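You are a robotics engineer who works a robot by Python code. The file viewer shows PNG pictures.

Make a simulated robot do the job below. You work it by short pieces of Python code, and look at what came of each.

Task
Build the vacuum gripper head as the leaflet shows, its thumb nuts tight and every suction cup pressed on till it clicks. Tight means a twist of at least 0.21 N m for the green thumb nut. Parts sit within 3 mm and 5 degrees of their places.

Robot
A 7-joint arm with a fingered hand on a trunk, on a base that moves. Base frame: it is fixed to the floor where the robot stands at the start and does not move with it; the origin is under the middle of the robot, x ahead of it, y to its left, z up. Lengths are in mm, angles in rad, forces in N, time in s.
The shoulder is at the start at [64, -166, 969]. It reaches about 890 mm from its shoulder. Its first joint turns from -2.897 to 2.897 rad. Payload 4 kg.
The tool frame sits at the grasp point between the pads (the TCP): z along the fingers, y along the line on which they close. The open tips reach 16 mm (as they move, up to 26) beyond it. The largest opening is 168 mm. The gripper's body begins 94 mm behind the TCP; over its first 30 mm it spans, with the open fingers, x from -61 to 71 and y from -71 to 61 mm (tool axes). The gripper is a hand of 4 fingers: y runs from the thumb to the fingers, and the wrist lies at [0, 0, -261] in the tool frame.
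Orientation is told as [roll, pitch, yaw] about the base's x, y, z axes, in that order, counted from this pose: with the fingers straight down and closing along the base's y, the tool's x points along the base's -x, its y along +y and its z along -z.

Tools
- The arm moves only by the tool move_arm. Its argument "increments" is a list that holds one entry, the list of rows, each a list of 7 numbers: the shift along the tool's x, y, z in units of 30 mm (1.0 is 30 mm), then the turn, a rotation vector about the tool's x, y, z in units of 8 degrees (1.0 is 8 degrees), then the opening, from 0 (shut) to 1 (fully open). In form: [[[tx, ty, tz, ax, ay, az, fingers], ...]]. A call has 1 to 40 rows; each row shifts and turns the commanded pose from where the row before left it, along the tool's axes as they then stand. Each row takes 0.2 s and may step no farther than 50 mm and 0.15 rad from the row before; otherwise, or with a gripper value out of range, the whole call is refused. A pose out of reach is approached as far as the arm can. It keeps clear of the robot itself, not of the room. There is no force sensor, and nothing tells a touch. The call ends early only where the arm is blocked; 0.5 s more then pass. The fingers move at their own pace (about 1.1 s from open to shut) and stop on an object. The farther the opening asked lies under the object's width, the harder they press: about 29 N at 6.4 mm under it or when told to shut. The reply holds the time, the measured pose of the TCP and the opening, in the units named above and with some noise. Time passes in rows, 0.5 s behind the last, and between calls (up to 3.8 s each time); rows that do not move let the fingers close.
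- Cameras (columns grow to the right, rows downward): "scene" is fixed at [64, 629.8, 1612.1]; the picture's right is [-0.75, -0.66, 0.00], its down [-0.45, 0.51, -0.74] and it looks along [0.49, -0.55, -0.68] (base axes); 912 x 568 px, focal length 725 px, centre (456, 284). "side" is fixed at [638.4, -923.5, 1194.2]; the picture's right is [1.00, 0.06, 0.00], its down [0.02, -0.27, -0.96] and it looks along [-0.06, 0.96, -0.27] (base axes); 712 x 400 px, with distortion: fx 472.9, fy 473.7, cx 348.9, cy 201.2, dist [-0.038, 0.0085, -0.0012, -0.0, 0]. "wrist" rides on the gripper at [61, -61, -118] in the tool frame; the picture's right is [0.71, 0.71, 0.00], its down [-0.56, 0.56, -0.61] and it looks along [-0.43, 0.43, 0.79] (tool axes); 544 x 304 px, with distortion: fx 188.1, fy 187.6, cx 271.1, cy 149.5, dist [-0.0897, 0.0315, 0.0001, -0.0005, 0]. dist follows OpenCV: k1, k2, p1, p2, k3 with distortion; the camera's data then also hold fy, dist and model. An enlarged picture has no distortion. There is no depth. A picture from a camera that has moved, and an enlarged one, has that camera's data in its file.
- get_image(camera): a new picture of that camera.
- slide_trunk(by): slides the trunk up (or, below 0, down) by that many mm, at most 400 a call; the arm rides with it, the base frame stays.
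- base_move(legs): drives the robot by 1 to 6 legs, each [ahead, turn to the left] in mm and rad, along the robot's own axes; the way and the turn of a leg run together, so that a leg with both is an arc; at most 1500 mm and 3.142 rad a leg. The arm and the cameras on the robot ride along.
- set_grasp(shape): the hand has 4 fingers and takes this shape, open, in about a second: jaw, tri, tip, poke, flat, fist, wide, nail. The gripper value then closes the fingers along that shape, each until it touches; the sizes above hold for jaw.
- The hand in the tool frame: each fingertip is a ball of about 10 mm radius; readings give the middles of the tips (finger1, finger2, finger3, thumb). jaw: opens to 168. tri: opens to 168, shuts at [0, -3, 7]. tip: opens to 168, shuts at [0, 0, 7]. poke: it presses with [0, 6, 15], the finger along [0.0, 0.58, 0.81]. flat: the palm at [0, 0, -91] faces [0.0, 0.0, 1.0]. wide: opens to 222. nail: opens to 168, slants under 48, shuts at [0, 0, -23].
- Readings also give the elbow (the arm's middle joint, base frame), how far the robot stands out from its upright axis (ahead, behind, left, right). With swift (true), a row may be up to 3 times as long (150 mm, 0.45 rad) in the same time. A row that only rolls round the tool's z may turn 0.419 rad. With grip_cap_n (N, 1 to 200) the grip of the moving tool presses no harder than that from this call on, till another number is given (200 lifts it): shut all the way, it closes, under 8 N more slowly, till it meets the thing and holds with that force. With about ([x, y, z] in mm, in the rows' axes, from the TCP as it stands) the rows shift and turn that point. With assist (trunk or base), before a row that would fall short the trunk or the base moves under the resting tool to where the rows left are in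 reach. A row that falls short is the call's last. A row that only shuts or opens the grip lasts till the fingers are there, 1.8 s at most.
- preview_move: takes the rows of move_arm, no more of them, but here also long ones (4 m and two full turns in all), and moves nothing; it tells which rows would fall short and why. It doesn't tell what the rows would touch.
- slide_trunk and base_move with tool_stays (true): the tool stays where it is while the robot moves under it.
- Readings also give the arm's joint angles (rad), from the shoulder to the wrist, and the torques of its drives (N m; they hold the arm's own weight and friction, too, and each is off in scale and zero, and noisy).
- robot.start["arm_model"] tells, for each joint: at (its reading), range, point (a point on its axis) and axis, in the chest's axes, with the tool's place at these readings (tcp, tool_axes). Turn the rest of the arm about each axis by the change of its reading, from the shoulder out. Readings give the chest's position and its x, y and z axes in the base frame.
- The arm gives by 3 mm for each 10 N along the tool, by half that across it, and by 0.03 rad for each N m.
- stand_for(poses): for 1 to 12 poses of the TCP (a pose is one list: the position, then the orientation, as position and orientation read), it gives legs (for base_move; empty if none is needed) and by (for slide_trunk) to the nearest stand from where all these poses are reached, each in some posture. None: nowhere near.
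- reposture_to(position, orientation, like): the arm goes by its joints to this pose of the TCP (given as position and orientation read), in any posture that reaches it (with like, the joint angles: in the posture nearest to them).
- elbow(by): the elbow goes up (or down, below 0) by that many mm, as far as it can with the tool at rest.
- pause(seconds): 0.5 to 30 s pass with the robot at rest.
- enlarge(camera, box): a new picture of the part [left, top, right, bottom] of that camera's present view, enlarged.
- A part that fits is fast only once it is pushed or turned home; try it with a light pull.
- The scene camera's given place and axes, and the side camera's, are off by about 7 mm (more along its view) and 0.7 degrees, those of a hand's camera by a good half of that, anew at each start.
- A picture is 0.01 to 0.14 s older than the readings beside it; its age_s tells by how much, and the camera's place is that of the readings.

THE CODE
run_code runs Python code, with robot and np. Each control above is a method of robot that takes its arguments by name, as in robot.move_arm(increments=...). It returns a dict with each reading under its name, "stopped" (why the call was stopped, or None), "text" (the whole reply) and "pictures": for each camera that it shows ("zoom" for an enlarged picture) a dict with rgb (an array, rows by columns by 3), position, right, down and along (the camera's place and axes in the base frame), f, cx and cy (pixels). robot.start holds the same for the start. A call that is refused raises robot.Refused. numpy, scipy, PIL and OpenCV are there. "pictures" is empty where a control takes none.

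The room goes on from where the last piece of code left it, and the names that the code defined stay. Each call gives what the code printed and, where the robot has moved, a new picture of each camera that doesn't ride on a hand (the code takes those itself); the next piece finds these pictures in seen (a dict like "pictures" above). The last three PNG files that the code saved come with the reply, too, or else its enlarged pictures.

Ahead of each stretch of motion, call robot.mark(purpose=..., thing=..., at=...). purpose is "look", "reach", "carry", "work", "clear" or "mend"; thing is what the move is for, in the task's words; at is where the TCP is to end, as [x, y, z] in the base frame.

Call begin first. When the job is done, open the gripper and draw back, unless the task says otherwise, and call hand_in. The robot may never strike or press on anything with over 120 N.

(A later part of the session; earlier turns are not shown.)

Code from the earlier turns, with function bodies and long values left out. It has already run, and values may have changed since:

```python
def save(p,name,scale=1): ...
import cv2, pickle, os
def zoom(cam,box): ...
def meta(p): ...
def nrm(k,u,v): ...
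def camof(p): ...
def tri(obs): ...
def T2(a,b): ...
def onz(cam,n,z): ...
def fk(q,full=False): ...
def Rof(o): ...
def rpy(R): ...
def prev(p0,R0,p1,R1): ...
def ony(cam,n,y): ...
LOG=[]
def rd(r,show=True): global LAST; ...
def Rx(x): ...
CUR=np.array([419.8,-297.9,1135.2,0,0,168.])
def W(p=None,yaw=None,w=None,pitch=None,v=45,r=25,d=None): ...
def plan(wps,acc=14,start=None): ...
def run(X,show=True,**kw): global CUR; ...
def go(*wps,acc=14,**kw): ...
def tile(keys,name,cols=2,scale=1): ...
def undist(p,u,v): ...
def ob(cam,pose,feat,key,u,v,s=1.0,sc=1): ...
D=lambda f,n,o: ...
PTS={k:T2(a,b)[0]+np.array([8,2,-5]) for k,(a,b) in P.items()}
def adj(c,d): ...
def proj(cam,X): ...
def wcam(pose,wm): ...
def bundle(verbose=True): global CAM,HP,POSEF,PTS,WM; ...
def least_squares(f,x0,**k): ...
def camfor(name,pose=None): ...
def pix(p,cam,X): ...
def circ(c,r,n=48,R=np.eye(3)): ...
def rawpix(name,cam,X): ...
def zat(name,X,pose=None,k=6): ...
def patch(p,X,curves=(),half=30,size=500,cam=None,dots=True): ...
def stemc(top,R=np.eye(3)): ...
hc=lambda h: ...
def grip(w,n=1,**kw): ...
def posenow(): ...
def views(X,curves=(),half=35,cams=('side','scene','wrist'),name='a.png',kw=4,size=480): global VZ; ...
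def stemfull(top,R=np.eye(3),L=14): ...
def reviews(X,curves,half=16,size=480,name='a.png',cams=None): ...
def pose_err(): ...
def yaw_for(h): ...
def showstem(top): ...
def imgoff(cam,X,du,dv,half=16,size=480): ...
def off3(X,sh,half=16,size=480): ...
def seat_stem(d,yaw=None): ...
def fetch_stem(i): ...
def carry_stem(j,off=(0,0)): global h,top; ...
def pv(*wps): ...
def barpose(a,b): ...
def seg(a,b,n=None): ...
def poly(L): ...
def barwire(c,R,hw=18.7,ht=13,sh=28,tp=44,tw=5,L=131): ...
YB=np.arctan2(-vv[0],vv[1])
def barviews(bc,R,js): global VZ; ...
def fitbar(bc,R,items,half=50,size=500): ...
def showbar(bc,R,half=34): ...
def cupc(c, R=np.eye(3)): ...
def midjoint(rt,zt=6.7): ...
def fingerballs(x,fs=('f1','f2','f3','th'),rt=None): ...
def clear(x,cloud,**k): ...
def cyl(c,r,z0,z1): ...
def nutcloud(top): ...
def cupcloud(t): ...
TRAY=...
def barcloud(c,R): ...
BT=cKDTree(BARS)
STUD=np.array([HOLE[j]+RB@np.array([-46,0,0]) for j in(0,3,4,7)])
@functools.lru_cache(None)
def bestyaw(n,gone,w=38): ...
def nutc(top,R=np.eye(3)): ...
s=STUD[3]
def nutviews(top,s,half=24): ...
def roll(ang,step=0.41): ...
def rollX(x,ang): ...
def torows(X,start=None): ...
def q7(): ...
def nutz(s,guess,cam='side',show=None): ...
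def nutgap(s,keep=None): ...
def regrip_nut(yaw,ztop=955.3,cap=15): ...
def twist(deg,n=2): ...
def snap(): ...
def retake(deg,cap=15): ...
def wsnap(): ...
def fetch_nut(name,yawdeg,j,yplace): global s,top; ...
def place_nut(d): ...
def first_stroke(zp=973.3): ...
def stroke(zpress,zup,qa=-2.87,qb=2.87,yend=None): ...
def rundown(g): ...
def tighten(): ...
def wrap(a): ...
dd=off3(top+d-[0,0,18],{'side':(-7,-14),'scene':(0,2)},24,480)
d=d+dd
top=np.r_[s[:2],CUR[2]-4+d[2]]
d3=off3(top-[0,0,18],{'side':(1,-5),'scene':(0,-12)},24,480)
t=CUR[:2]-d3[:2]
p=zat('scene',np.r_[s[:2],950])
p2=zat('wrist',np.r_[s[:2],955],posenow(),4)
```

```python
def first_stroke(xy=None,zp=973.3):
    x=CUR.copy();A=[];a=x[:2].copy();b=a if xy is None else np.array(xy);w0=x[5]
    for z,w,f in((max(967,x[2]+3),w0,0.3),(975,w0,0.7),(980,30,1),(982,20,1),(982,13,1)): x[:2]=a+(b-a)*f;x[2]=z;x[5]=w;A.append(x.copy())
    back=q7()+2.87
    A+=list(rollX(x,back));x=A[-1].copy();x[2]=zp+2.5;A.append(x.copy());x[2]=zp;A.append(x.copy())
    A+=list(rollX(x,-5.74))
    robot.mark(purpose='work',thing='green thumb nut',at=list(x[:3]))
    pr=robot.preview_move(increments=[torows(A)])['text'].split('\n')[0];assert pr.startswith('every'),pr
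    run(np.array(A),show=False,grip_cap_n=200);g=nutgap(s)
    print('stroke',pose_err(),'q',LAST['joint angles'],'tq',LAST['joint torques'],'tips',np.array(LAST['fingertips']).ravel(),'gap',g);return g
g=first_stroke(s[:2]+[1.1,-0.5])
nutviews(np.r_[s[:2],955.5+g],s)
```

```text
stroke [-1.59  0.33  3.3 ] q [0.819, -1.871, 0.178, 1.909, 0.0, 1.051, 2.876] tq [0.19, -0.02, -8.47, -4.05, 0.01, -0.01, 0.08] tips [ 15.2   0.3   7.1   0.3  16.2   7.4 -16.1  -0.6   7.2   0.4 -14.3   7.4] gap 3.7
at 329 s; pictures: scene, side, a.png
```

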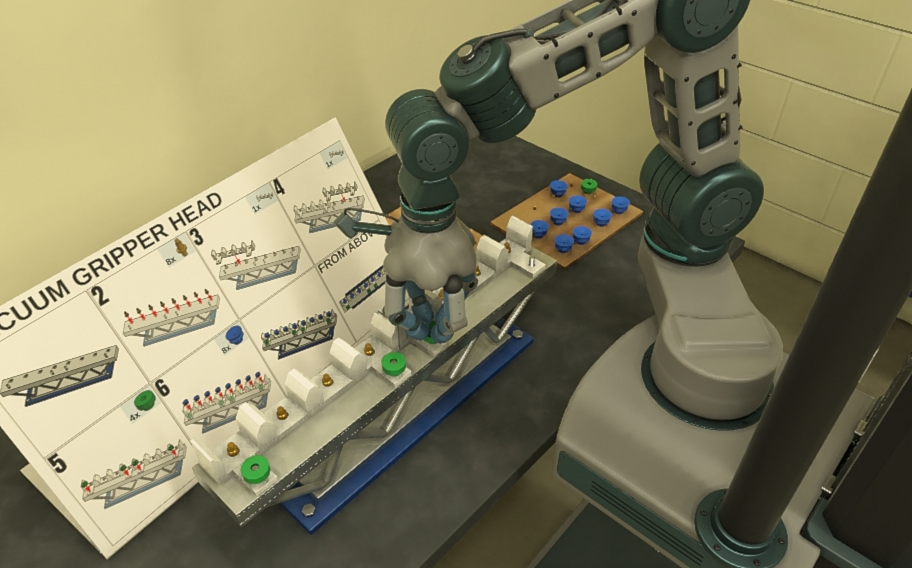

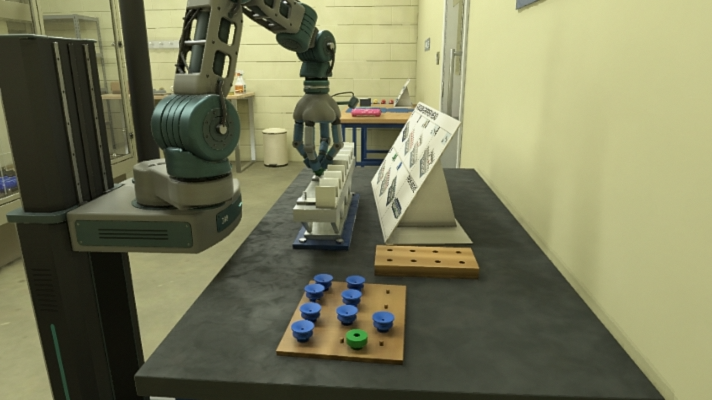

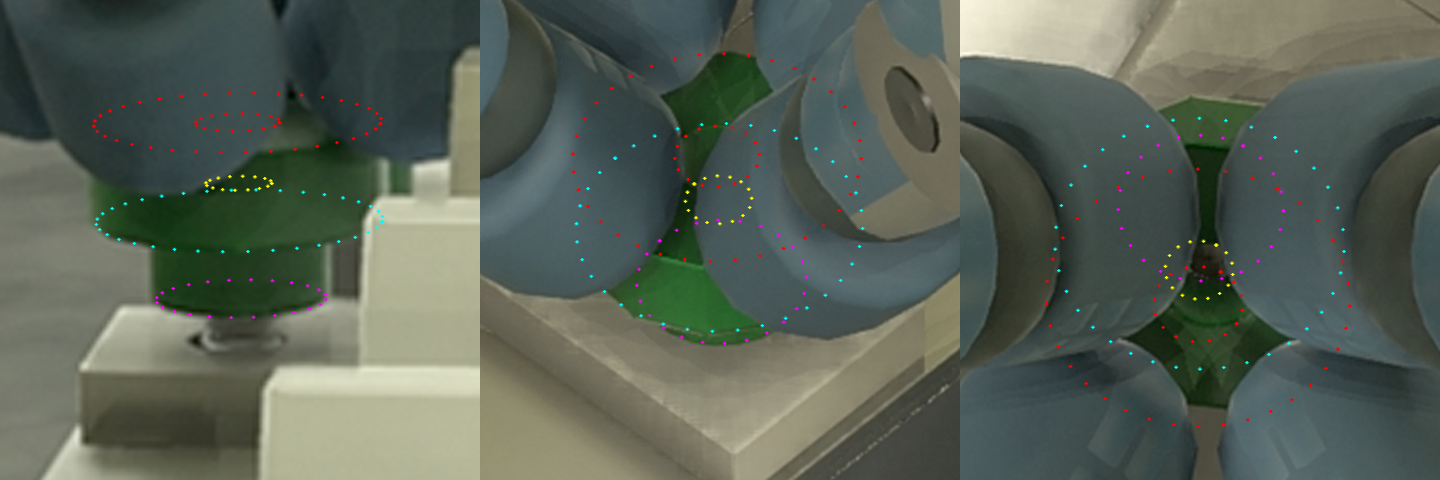

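```python
def stroke(zpress,zup,qa=-2.87,qb=2.87,yend=None):
    x=CUR.copy();x[2]=zup-1.5;A=[x.copy()];x[2]=zup;A.append(x.copy());back=q7()-qa
    A+=list(rollX(x,back));x=A[-1].copy();x[2]=zpress+1.5;A.append(x.copy());x[2]=zpress;A.append(x.copy())
    A+=list(rollX(x,-(qb-qa) if yend is None else yend-x[3]))
    robot.mark(purpose='work',thing='green thumb nut',at=list(x[:3]))
    run(np.array(A),show=False);g=nutgap(s)
    print('stroke',pose_err(),'q7',q7(),'tq',LAST['joint torques'],'tips',[round(float(np.hypot(t[0],t[1])),1) for t in LAST['fingertips']],'gap',g);return g
def rundown(g):
    for k in range(7):
        if g<=0.4: break
        g2=stroke(968.6+g-0.3,977+g)
        assert g2<g-0.3 and g2>g-1.5,(g,g2)
        g=g2
    need=np.radians(max(g+0.3,0)*360+50);y0=CUR[3]+(q7()+2.87)
    c=[YB+np.radians(17)+k*np.pi/2 for k in range(-6,6)];c=[y for y in c if y0-y<=5.25];yend=max([y for y in c if y0-y>=need] or [min(c)])
    print('last',np.degrees(y0-yend),np.degrees(need))
    return stroke(965,977+max(g,0),yend=yend)
def tighten():
    robot.mark(purpose='work',thing='green thumb nut',at=[CUR[0],CUR[1],958.8])
    regrip_nut(CUR[3])
    sn=[wsnap()]
    tq=twist(20,3);sn.append(wsnap())
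    if tq<0.33: tq=twist(14,2);sn.append(wsnap())
    tile(sn,'a.png',3);return tq
g=rundown(g)
tq=tighten();print(tq)
```

```text
stroke [-1.19  0.63  3.3 ] q7 2.869 tq [-0.01, 0.0, -8.41, -4.47, 0.09, -0.12, 0.04] tips [15.8, 16.0, 16.1, 14.7] gap 2.9
stroke [-2.49  0.33  1.9 ] q7 2.894 tq [-0.26, 0.09, -5.77, -4.48, -0.02, -0.13, 0.06] tips [14.9, 16.0, 16.2, 15.7] gap 1.9
stroke [-2.69  0.53  2.4 ] q7 2.871 tq [-0.71, -0.57, -5.39, -3.49, -0.27, 0.23, 0.11] tips [16.0, 16.3, 15.5, 15.7] gap 1.0
stroke [-1.89 -0.77  2.5 ] q7 2.869 tq [0.01, 0.61, -5.1, -4.09, 0.08, -0.16, 0.08] tips [15.2, 16.2, 15.9, 14.7] gap -0.0
last 210.03983498024112 158.0
stroke [-0.99 -0.67  6.3 ] q7 0.792 tq [0.64, 0.39, -3.09, -2.02, -0.12, 0.28, 0.08] tips [16.1, 13.9, 15.2, 18.2] gap -0.5
down [-0.79 -0.17  1.7 ] [[26.9, -0.1, 6.7], [-0.6, 27.8, 7.0], [-26.9, 0.5, 7.6], [-0.9, -28.4, 7.1]] [0.28, -0.16, -7.55, -5.4, -0.06, -0.08, 0.05]
grip 23.1 [[21.4, -0.5, 6.2], [0.1, 21.2, 6.0], [-19.5, 0.5, 6.4], [0.0, -19.3, 6.1]] [0.21, 0.29, -7.89, -5.65, 0.19, 0.02, 0.04]
twist rel -93.0 lag 0.003 tq [0.92, 1.16, -7.48, -5.17, 0.58, 0.05, 0.26] 22.7
twist rel -107.0 lag 0.007 tq [1.35, 1.34, -7.1, -4.92, 0.6, 0.07, 0.45] 22.7
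0.396
at 370 s; pictures: scene, side, a.png
```

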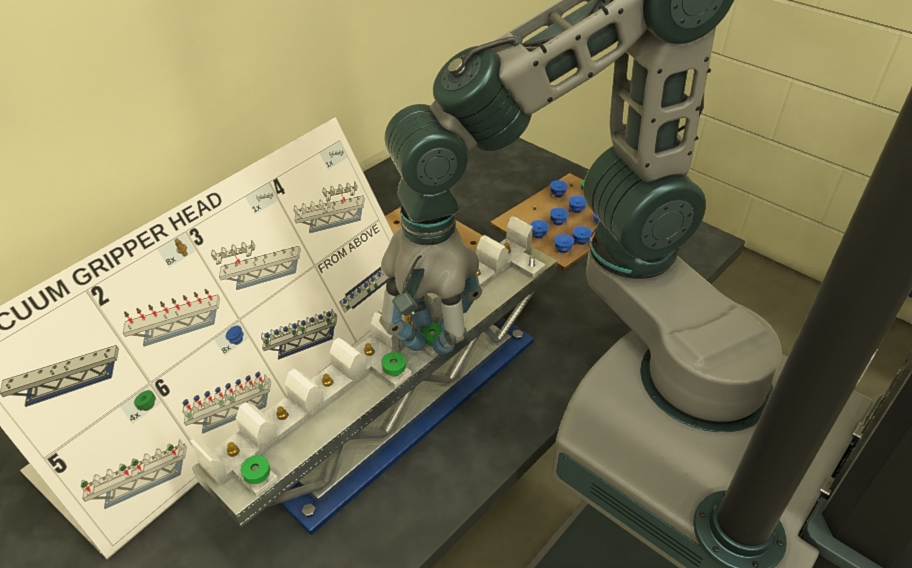

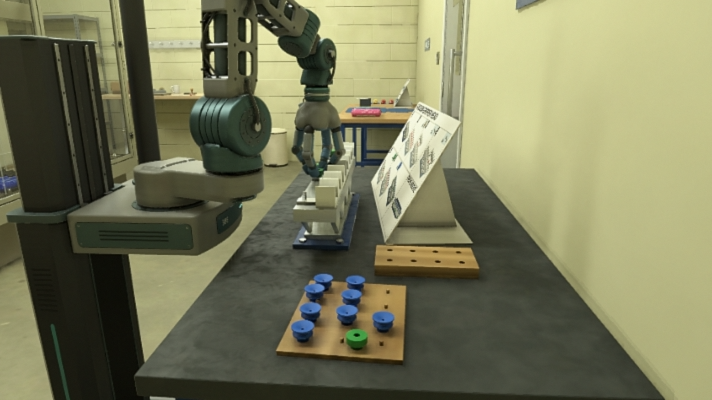

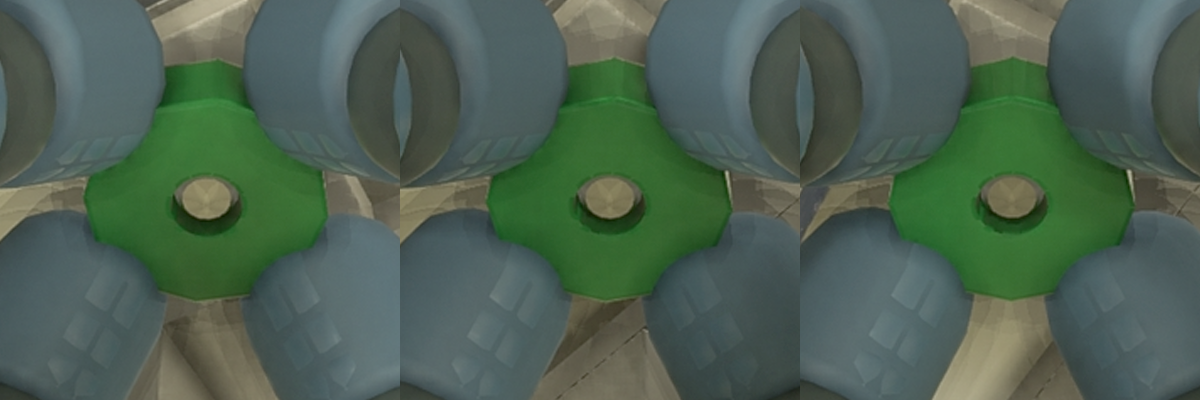

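```python
robot.mark(purpose='clear',thing='green thumb nut',at=[CUR[0],CUR[1],1008])
grip(34)
print([round(float(wrap(l['orientation'][2]-l['cmd'][3])),3) for l in LOG if 'cmd' in l][-14:])
def holefit(X,r,cam='side',p=None,search=7):
    "centre of a dark round hole of known height, by its darkness centroid"
    p=p or zat(cam,X);X=np.array(X,float)
    for it in range(3):
        gx,gy=np.meshgrid(np.arange(-search,search+.01,0.1),np.arange(-search,search+.01,0.1))
        uv=pix(p,p['cam'],np.c_[X[0]+gx.ravel(),X[1]+gy.ravel(),np.full(gx.size,X[2])])-0.5
        im=cv2.remap(p['rgb'].astype(np.float32).sum(2),uv[:,0].reshape(gx.shape).astype(np.float32),uv[:,1].reshape(gx.shape).astype(np.float32),cv2.INTER_LINEAR)
        n=int(r*1.5*10)+1;yy,xx=np.mgrid[-n:n+1,-n:n+1]/10;rr=np.hypot(xx,yy)
        k=(rr<=r)/np.sum(rr<=r)-((rr>r)&(rr<=r*1.5))/np.sum((rr>r)&(rr<=r*1.5))
        c=cv2.filter2D(im,-1,k.astype(np.float32),borderType=cv2.BORDER_REPLICATE);i=np.unravel_index(np.argmin(c),c.shape)
        X[:2]+=[gx[i],gy[i]]
        if abs(gx[i])+abs(gy[i])<0.15: break
    return X,c[i]
for k in ['nut3']+['cup%d'%i for i in range(8)]:
    X,c=holefit(PTS[k],4.2 if k[0]=='n' else 2.0,search=9);print(k,X,X-PTS[k],round(float(c)))
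```

```text
n 1 cmd [508.49 181.57 958.8   -1.89   0.    34.  ] err [-1.09 -0.87  1.  ]
t 371.7 p [507.4, 180.7, 959.8] o [-0.003, -0.003, -1.892] w 34.8 stop None 
  q [0.361, -1.429, -0.065, 2.244, -0.003, 0.963, 1.391] tq [-0.1, 0.03, -7.09, -5.38, -0.1, -0.03, 0.05] 
  tips [[25.7, -0.5, 5.9], [-0.4, 26.5, 7.0], [-25.9, 0.0, 5.9], [-0.1, -25.4, 5.6]] chest [161.2, 0.3, 1090.6]
[-0.001, -0.001, -0.001, 0.004, 0.007, 0.003, -0.0, 0.004, 0.006, 0.0, 0.0, 0.003, 0.007, -0.002]
nut3 [ 620.81 -362.02  845.6 ] [-2.2 -2.1  0. ] -203
cup0 [ 557.39 -191.95  843.44] [ 0.1 -0.6  0. ] -228
cup1 [ 547.01 -230.6   843.43] [ 0.  -0.1  0. ] -229
cup2 [ 549.17 -295.67  843.42] [ 0.1 -0.   0. ] -210
cup3 [ 544.95 -347.43  843.42] [-0.1 -0.   0. ] -201
cup4 [ 612.23 -196.3   843.44] [ 0.1 -0.3  0. ] -189
cup5 [ 608.09 -248.14  843.44] [ 0.  -0.2  0. ] -203
cup6 [ 603.9  -300.03  843.43] [-0.2 -0.2  0. ] -206
cup7 [ 657.21 -316.61  843.42] [-0.1 -0.   0. ] -185
at 372 s; pictures: scene, side, 469_zoom.png, 470_zoom.png, 471_zoom.png
```

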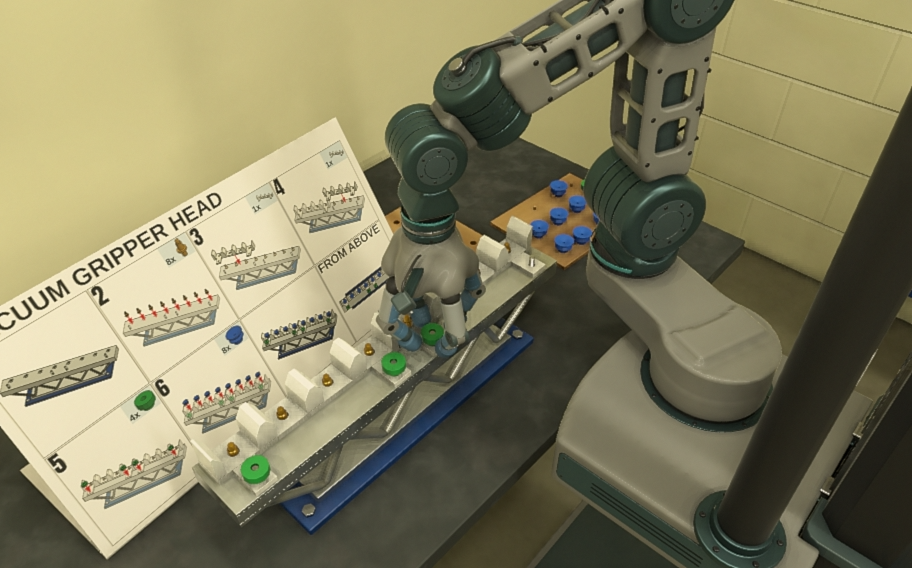

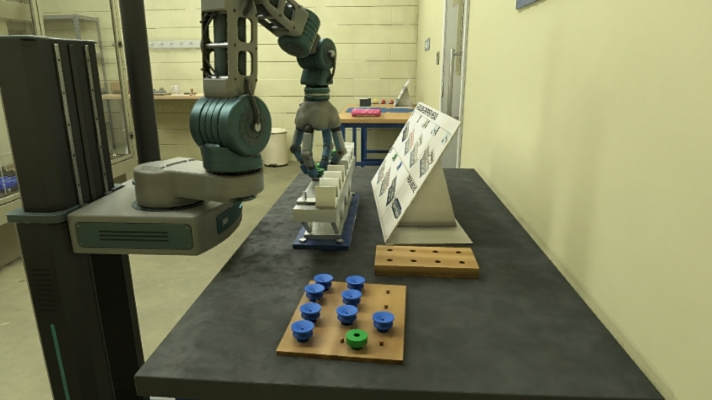

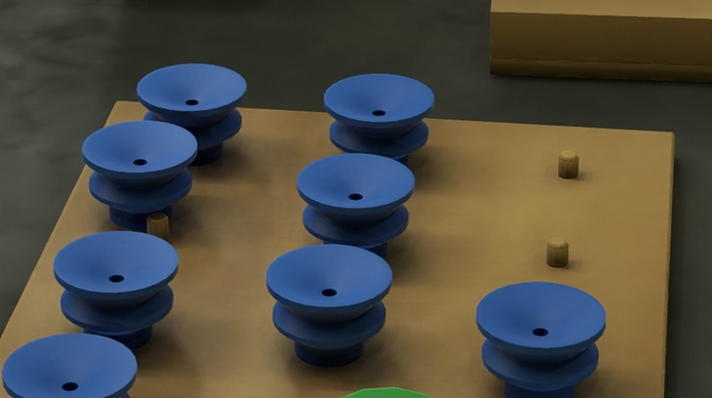

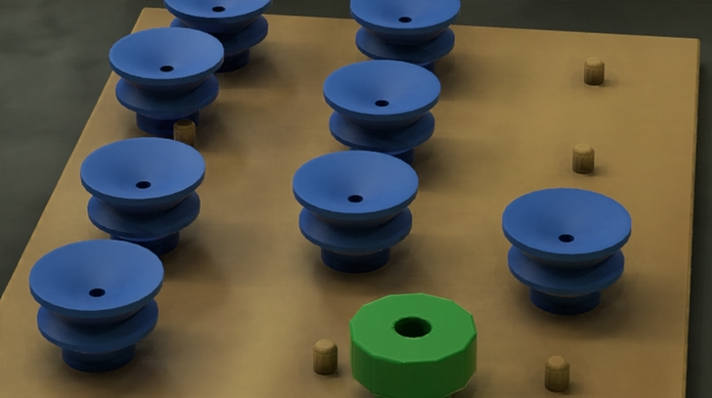

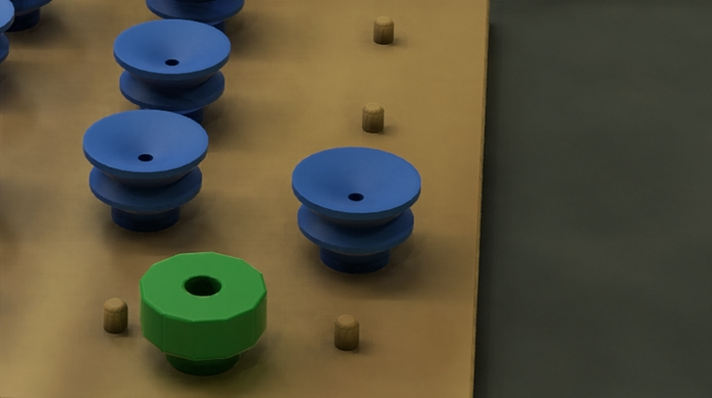

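```python
PTS['nut3']=np.array([620.8,-362.0,845.6]);TRAY['nut3']=nutcloud(PTS['nut3'])
for k in('nut0','nut1','nut2'): TRAY.pop(k)
TRAY['peg5']=cyl(PTS['nut1'],2.8,828,834)
bestyaw.cache_clear();by=bestyaw('nut3',frozenset());print(by)
def sync(X,r,frm=None):
    "re-sync the tracked pose on a hole of known place, seen by the wrist camera"
    p=zat('wrist',X,posenow(),4);Y,c=holefit(X,r,p=p,search=9);e=(Y-X)[:2];re=pose_err()
    print('sync: wrist says hand is off by',-e,'reading',re,'contrast',round(float(c)))
    assert c<-60 and np.linalg.norm(-e-re[:2])<4
    CUR[:2]-=e
    dy=wrap(LAST['orientation'][2]-CUR[3])
    if frm is not None:
        v=CUR[:2]-frm[:2]
        if np.linalg.norm(v)>300: dy=0.5*dy+0.5*(v[0]*(-e[1])-v[1]*(-e[0]))/(v@v)
    CUR[3]+=0.7*dy;print('yaw fix',round(float(dy),4))
here=CUR[:3].copy();n=PTS['nut3'];y=np.radians(by[1]-90)
X=plan([W([here[0],here[1],1010],v=25,r=16),W([580,-120,1008],r=60,yaw=CUR[3]+(y-CUR[3])*0.7),W([n[0],n[1],915],yaw=y,w=38,r=35),W([n[0],n[1],876],v=22)])
robot.mark(purpose='reach',thing='green thumb nut',at=[n[0],n[1],849.6])
run(X,show=False);sync(n,4.2,here)
go(W([n[0],n[1],866],v=10,r=3),W([n[0],n[1],849.6],v=10))
views(n-[0,0,5],nutc(n),half=35,kw=3)
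```

```text
(1.7, 30)
sync: wrist says hand is off by [-2.1 -0.2] reading [-1.  -0.6  0.4] contrast -96
yaw fix -0.0048
n 4 cmd [ 620.8  -362.    849.6    -1.05    0.     38.  ] err [-0.9 -0.2  2.4]
t 377.7 p [619.9, -362.2, 852.0] o [0.005, -0.001, -1.053] w 37.0 stop None 
  q [1.243, -0.705, 0.6, 1.782, -0.002, 0.754, -1.054] tq [0.25, -0.39, -14.71, -4.51, 0.02, -0.06, 0.07] 
  tips [[28.1, -0.1, 7.1], [-0.2, 28.8, 7.2], [-28.3, 0.6, 6.4], [-0.7, -28.4, 6.2]] chest [159.8, -0.3, 1097.7]
at 378 s; pictures: scene, side, a.png
```

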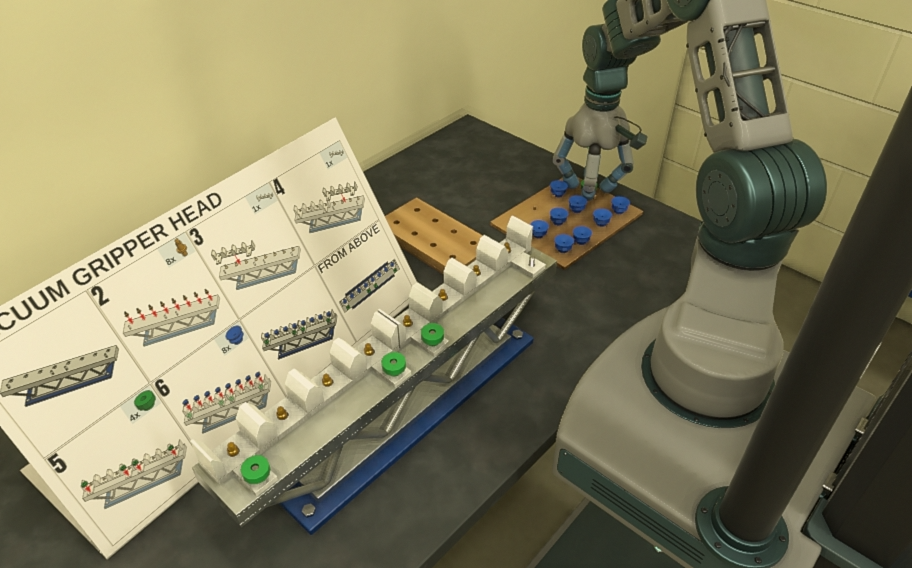

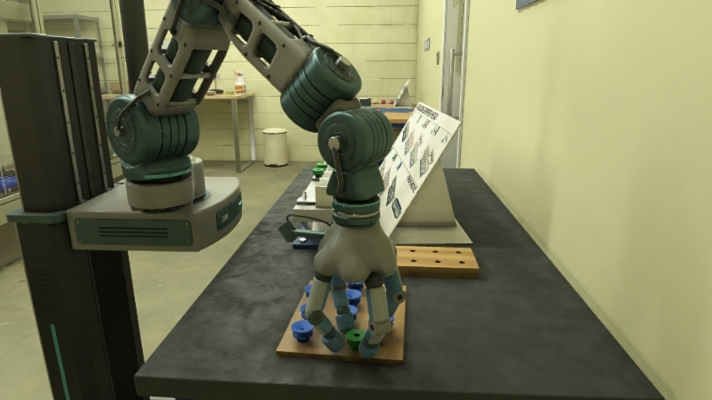

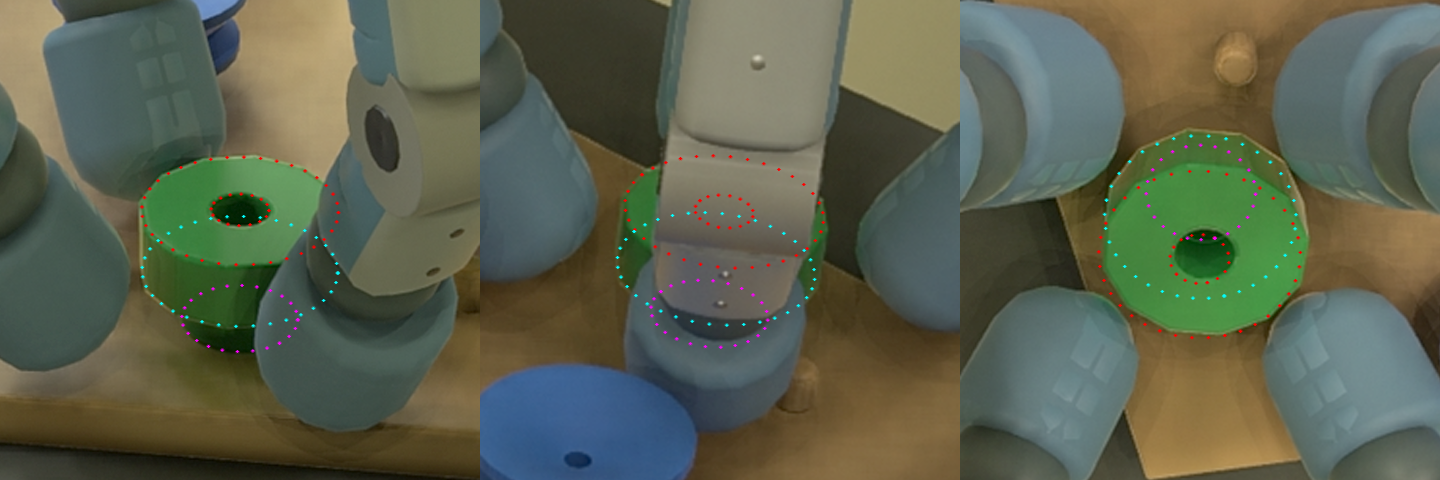

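```python
grip(0,grip_cap_n=12,show=False);print('grip',LAST['width'],LAST['fingertips']);assert 20<LAST['width']<32
s=STUD[0];yplace=YB+np.pi/2
X=plan([W(d=[0,0,50],v=24,r=18),W([550,-150,1000],r=60,yaw=CUR[3]+(yplace-CUR[3])*0.55),W([s[0],s[1],1004],yaw=yplace,r=18),W([s[0],s[1],980],v=12)])
pr=robot.preview_move(increments=[torows(np.vstack([X,X[-1]-[0,0,20,0,0,0]]))])['text'].split('\n')[0];print(pr);assert pr.startswith('every')
robot.mark(purpose='carry',thing='green thumb nut',at=list(X[-1,:3]))
run(X)
top=np.r_[s[:2],CUR[2]-4];nutviews(top,s)
```

```text
grip 27.3 [[22.6, 0.9, 5.6], [-0.6, 20.5, 5.6], [-21.2, 0.0, 5.8], [-0.3, -20.7, 5.3]]
every row is in reach
n 27 cmd [502.75 -18.9  980.     1.55   0.     0.  ] err [ 1.15  0.3  -0.5 ]
t 384.8 p [503.9, -18.6, 979.5] o [0.003, 0.003, 1.547] w 27.4 stop None 
  q [1.004, -1.567, -0.267, 2.391, 0.003, 1.023, -2.555] tq [0.24, 0.14, -4.94, -5.5, -0.14, -0.11, 0.06] 
  tips [[20.9, 0.4, 5.4], [-0.6, 20.5, 5.6], [-20.7, 0.5, 5.9], [-0.3, -20.7, 5.3]] chest [159.8, -0.2, 1097.7]
at 385 s; pictures: scene, side, a.png
```

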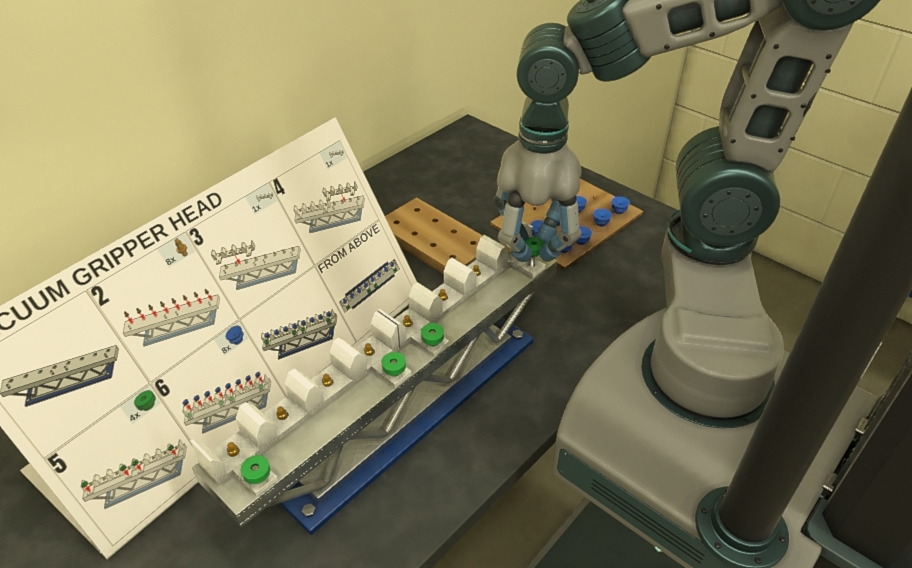

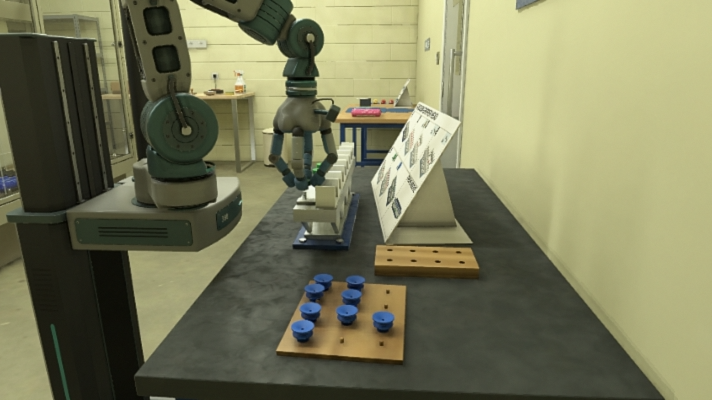

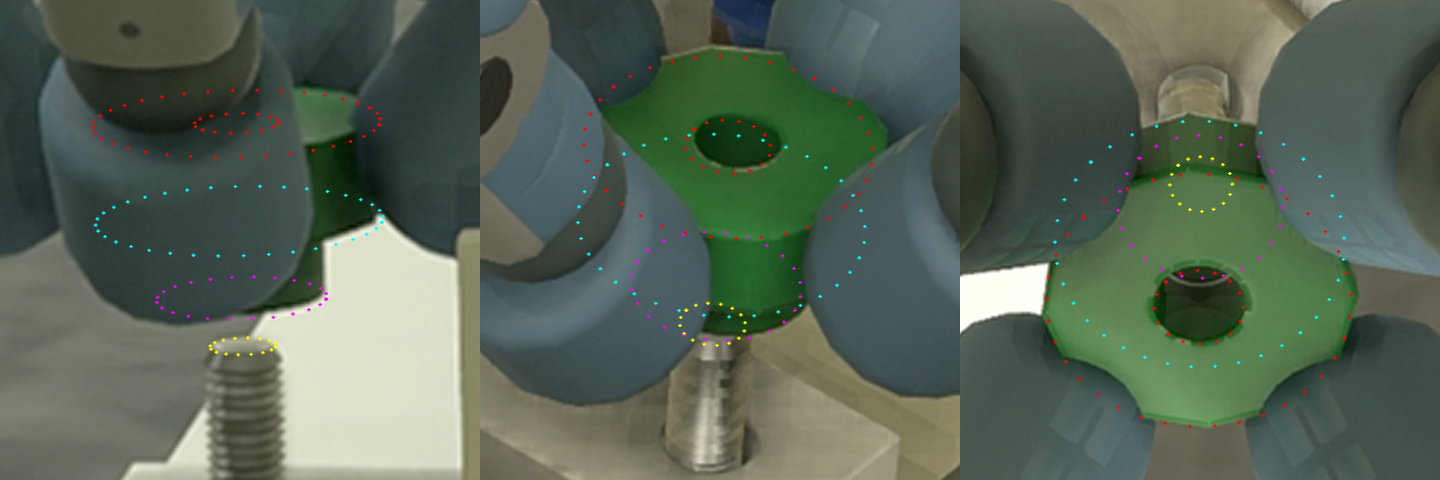

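```python
d=off3(top,{'side':(-3,-6),'scene':(9,-4)},24,480)
place_nut(d)
g=first_stroke()
```

```text
offset [-0.44 -0.5   0.62] res [-0.23  0.1  -0.21 -0.14]
on [-0.08 -0.8   2.72] [0.11, -0.08, -4.21, -4.34, 0.03, -0.03, 0.07] -2.553
gap 0.9
stroke [-1.78  0.2   3.6 ] q [0.906, -1.468, -0.325, 2.464, 0.005, 1.002, 2.857] tq [-0.48, 0.47, -2.28, -4.9, -0.04, -0.38, 0.05] tips [ 16.3  -0.5   7.2  -0.3  17.3   6.9 -15.2   0.3   7.4  -0.4 -16.8   6.8] gap 3.8
at 393 s; pictures: scene, side, a.png
```

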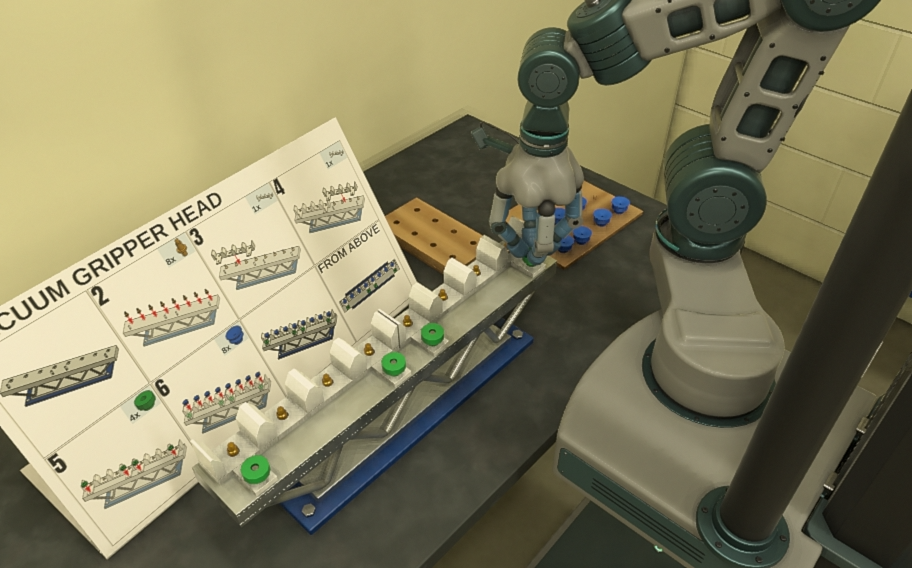

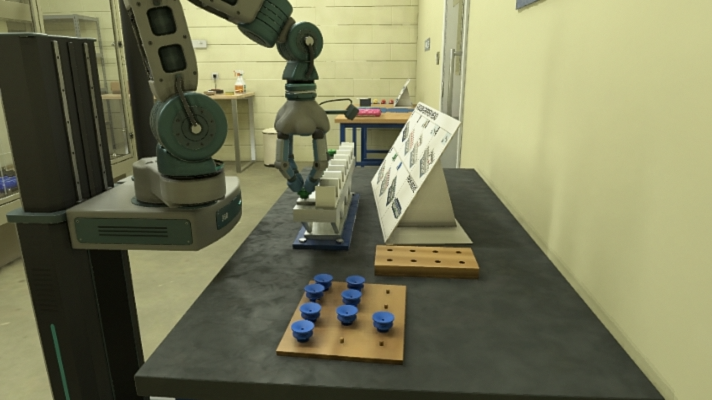

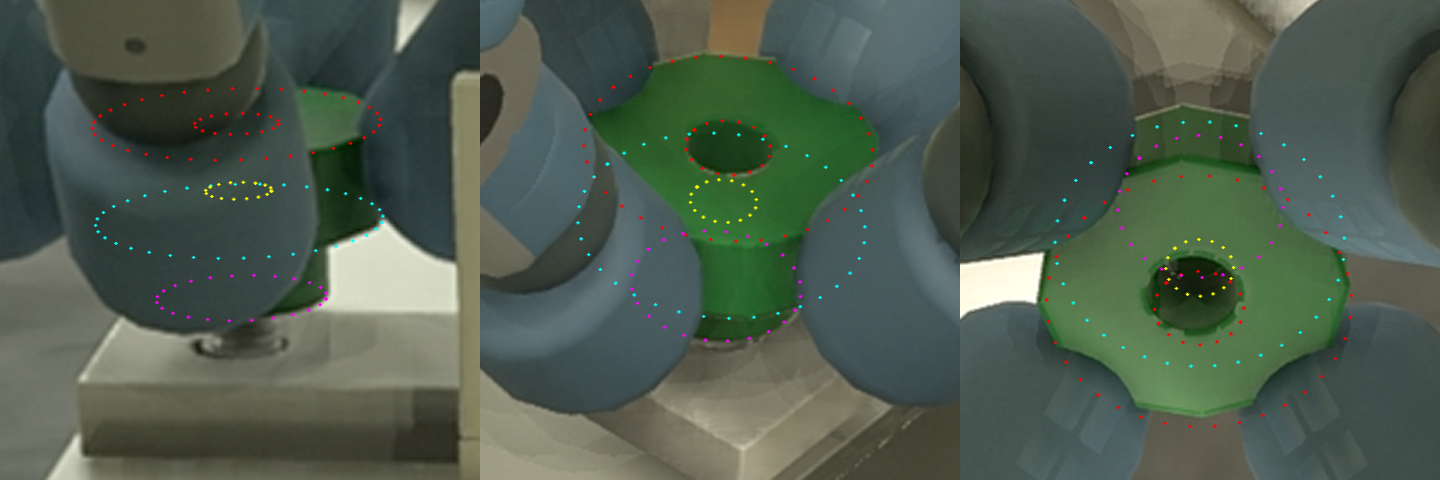

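```python
g=rundown(g)
tq=tighten();print(tq,CUR,LAST['chest position'])
```

```text
stroke [-0.08 -0.8   1.8 ] q7 2.868 tq [-0.7, -0.1, -2.67, -4.15, 0.03, -0.16, 0.09] tips [15.7, 15.9, 15.2, 16.8] gap 2.8
stroke [-0.38  0.1   2.6 ] q7 2.857 tq [-0.08, -0.42, -6.8, -5.35, -0.14, -0.93, 0.04] tips [14.5, 14.7, 15.3, 14.9] gap 1.8
stroke [-1.78 -1.    2.8 ] q7 2.892 tq [-0.2, 0.49, -3.13, -3.97, -0.05, 0.09, 0.04] tips [16.6, 16.5, 16.6, 16.1] gap 0.7
stroke [-1.98 -0.8   3.7 ] q7 2.847 tq [-0.46, -0.38, -2.47, -5.25, 0.1, 0.02, 0.09] tips [16.6, 15.2, 18.0, 16.1] gap -0.3
last 89.50118449976833 50.0
stroke [-1.48  0.3   6.  ] q7 -1.286 tq [-0.2, -0.12, -2.26, -3.52, -0.09, -0.04, 0.08] tips [15.7, 15.0, 15.9, 16.1] gap -0.3
down [-0.38 -1.3   0.4 ] [[28.4, -0.2, 7.8], [-0.3, 27.2, 7.3], [-28.2, -0.7, 7.0], [-0.8, -26.8, 6.7]] [-0.18, 0.02, -4.34, -5.13, -0.04, 0.03, 0.05]
grip 25.0 [[19.9, 0.0, 7.0], [0.0, 21.4, 5.8], [-21.2, -0.7, 7.3], [0.3, -21.1, 6.4]] [0.24, 0.01, -4.64, -5.73, -0.05, 0.04, 0.01]
twist rel -3.0 lag 0.003 tq [-0.26, 0.48, -4.23, -5.95, 0.13, 0.09, 0.29] 23.4
twist rel -17.0 lag 0.004 tq [0.25, 0.24, -4.15, -6.21, 0.18, -0.03, 0.32] 24.6
0.266 [503.18 -18.4  958.8   -0.32   0.     0.  ] [160.3, -0.2, 1107.2]
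at 436 s; pictures: scene, side, a.png
```

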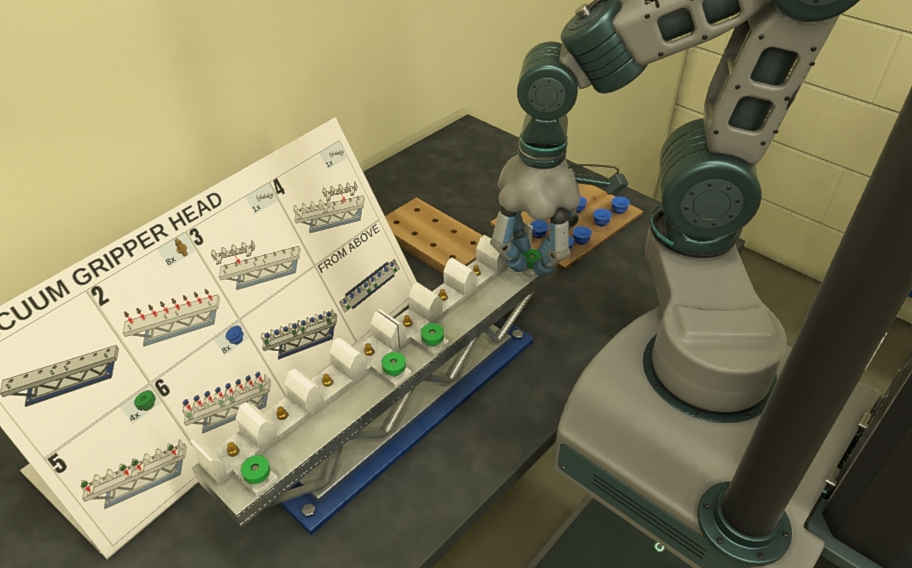

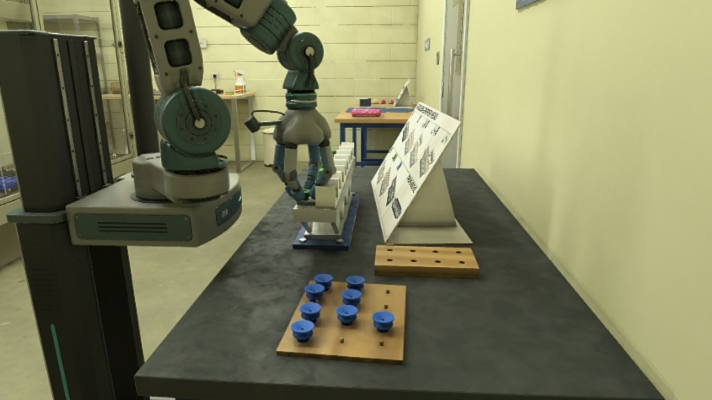

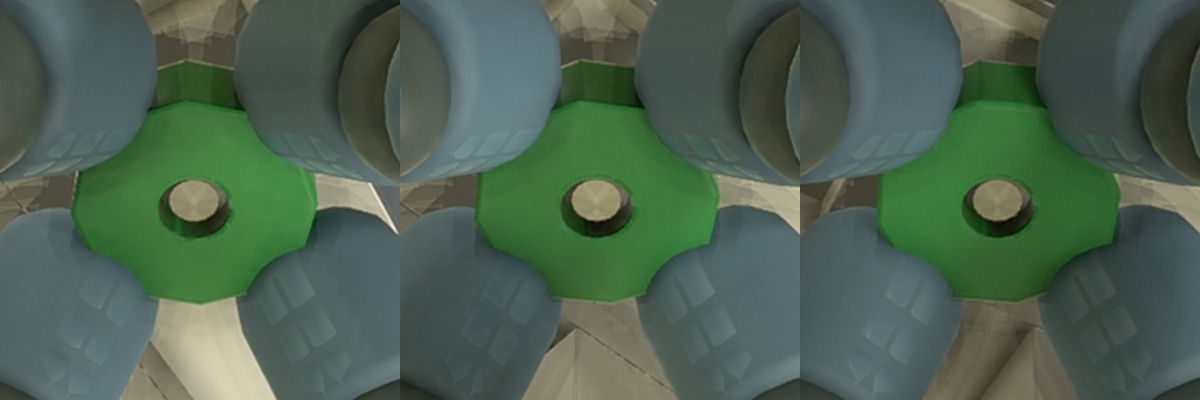

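```python
robot.mark(purpose='work',thing='green thumb nut',at=list(CUR[:3]))
retake(26)
sn=[wsnap()]
tq=twist(17,3);sn.append(wsnap())
if tq<0.33: tq=twist(8,2);sn.append(wsnap())
tile(sn,'a.png',3);print(tq)
```

```text
grip 25.5 [-0.59, -0.15, -3.87, -5.69, -0.15, -0.24, 0.03]
twist rel -8.0 lag 0.004 tq [-0.62, 0.56, -6.18, -6.22, 0.02, -0.24, 0.2] 25.4
twist rel -16.0 lag 0.009 tq [0.0, 0.16, -5.5, -6.11, -0.02, -0.1, 0.35] 24.9
0.296
at 442 s; pictures: scene, side, a.png
```

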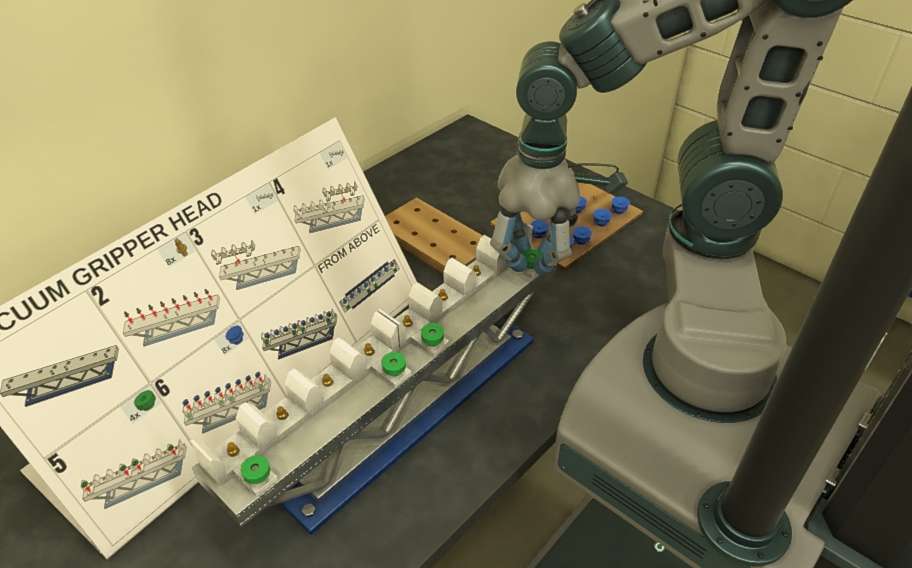

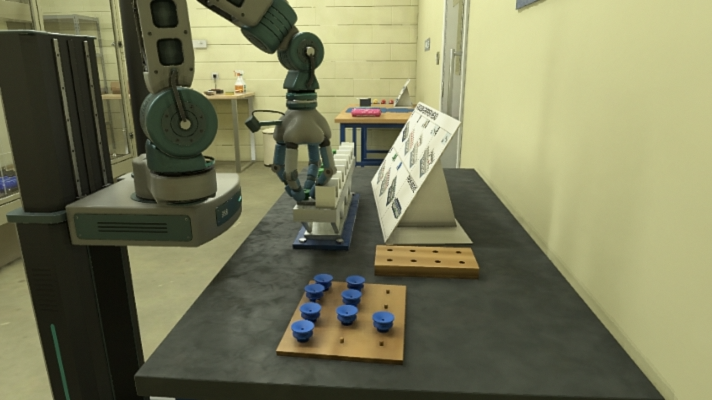

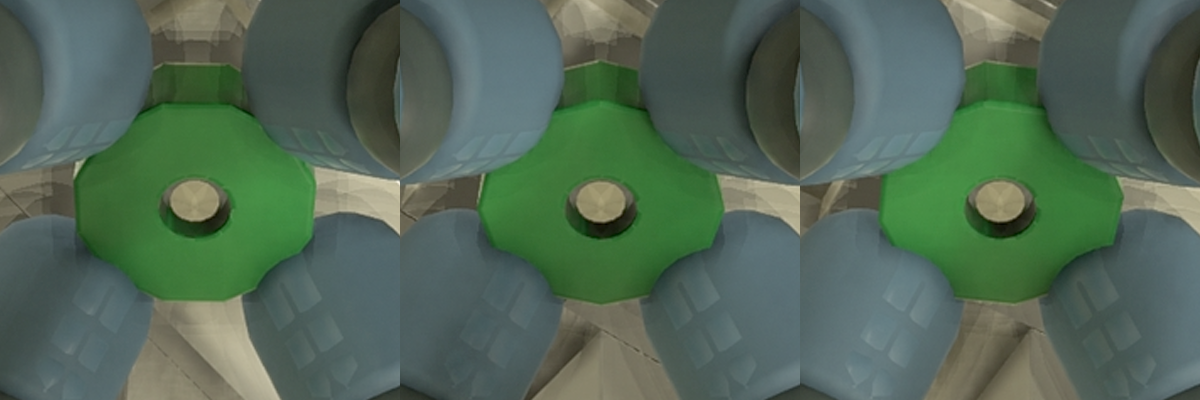

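```python
robot.mark(purpose='work',thing='green thumb nut',at=list(CUR[:3]))
retake(24,cap=28)
sn=[wsnap()]
tq=twist(16,3);sn.append(wsnap())
if tq<0.36: tq=twist(8,2);sn.append(wsnap())
tile(sn,'a.png',3);print(tq)
```

```text
grip 27.4 [-0.36, -0.14, -5.3, -5.67, 0.04, -0.25, 0.05]
twist rel -8.0 lag 0.003 tq [0.07, 0.26, -6.54, -6.94, 0.14, 0.14, 0.2] 28.6
twist rel -16.0 lag 0.005 tq [-0.13, 0.13, -5.74, -5.91, 0.25, -0.05, 0.45] 28.6
0.396
at 448 s; pictures: scene, side, a.png
```

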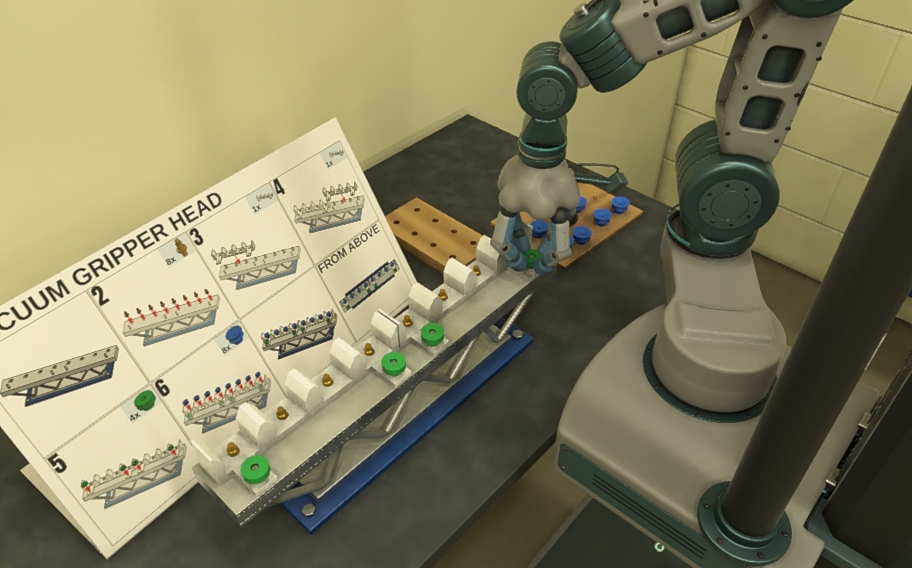

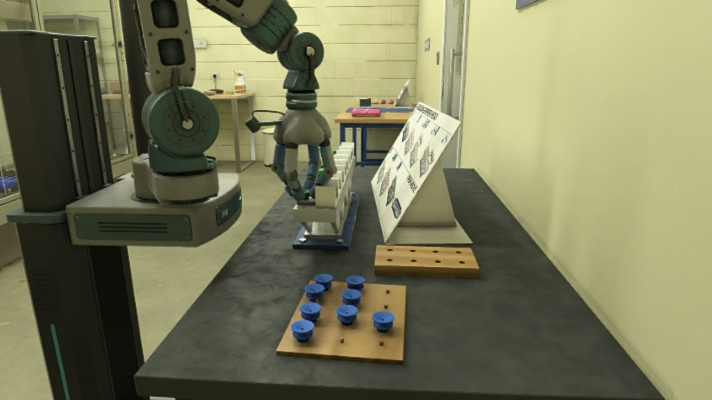

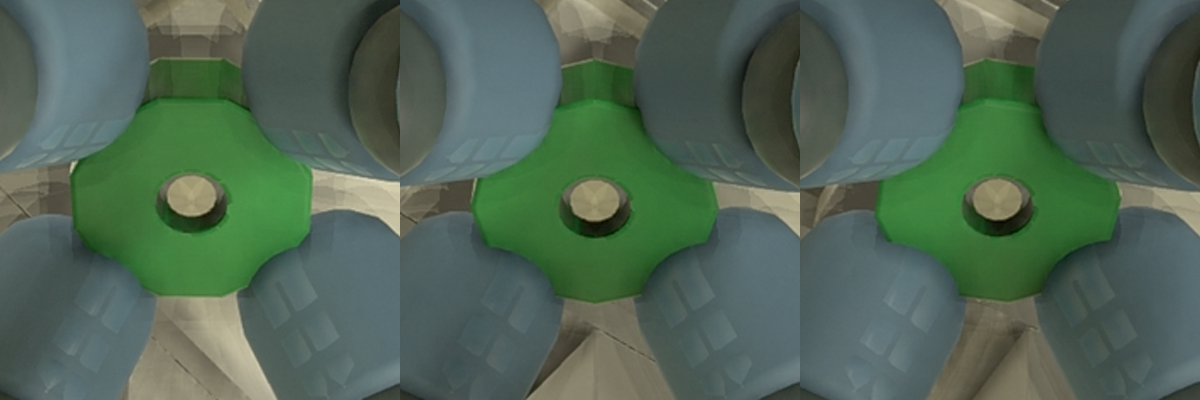

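```python
robot.mark(purpose='clear',thing='green thumb nut',at=[CUR[0],CUR[1],1000])
grip(34,show=False,grip_cap_n=15);print([round(float(wrap(l['orientation'][2]-l['cmd'][3])),3) for l in LOG if 'cmd' in l][-12:])
TRAY.pop('nut3');bestyaw.cache_clear()
robot.mark(purpose='reach',thing='suction cup',at=[635,-275,935])
go(W([CUR[0],CUR[1],1002],v=25,r=14),W([560,-150,995],r=60,w=70),W([635,-275,935],yaw=np.radians(20),w=120))
r=rd(robot.set_grasp(shape='tip'));print(r['text']);CUR[5]=168
```

```text
[0.004, -0.005, -0.003, -0.005, 0.004, 0.009, -0.004, -0.005, -0.005, 0.003, 0.005, -0.003]
n 15 cmd [ 635.   -275.    935.      0.35    0.    120.  ] err [-1.1 -1.4  0.3]
t 453.8 p [633.9, -276.4, 935.3] o [-0.005, 0.003, 0.343] w 119.5 stop None 
  q [1.267, -0.958, 0.365, 1.824, 0.009, 0.953, -2.229] tq [-0.63, 0.41, -12.31, -5.76, -0.07, 0.04, 0.03] 
  tips [[69.4, 0.4, 6.8], [0.5, 68.6, 7.6], [-69.4, -0.2, 7.3], [-0.2, -71.0, 7.3]] chest [161.1, -0.7, 1100.4]
t 454.7 p [634.1, -276.3, 935.2] o [-0.005, 0.003, 0.343] w 167.5 stop None 
  q [1.267, -0.958, 0.365, 1.824, 0.009, 0.953, -2.229] tq [-0.17, 0.1, -12.82, -5.41, -0.03, -0.04, 0.05] 
  tips [[119.4, 0.5, -8.9], [0.3, 92.8, 6.9], [-118.9, 0.1, -9.0], [0.1, -93.0, 8.2]] chest [161.1, -0.7, 1100.4]
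clock: 454.7
position: [634.1, -276.3, 935.2]
orientation: [-0.005, 0.003, 0.343]
width: 167.5
shape: tip
fingertips: [[119.4, 0.5, -8.9], [0.3, 92.8, 6.9], [-118.9, 0.1, -9.0], [0.1, -93.0, 8.2]]
joint angles: [1.267, -0.958, 0.365, 1.824, 0.009, 0.953, -2.229]
joint torques: [-0.17, 0.1, -12.82, -5.41, -0.03, -0.04, 0.05]
elbow: [393.4, -196.1, 1332.3]
trunk travel left (down, up): [-584.0, 5.0]
robot x, y, heading: [159.8, -0.4, -0.003]
stands out: [601.0, 255.0, 267.0, 380.0]
chest position: [161.1, -0.7, 1100.4]
chest axes: [[1.0, 0.0, 0.0], [0.0, 1.0, 0.0001], [0.0, -0.0001, 1.0]]
at 455 s; pictures: scene, side
```

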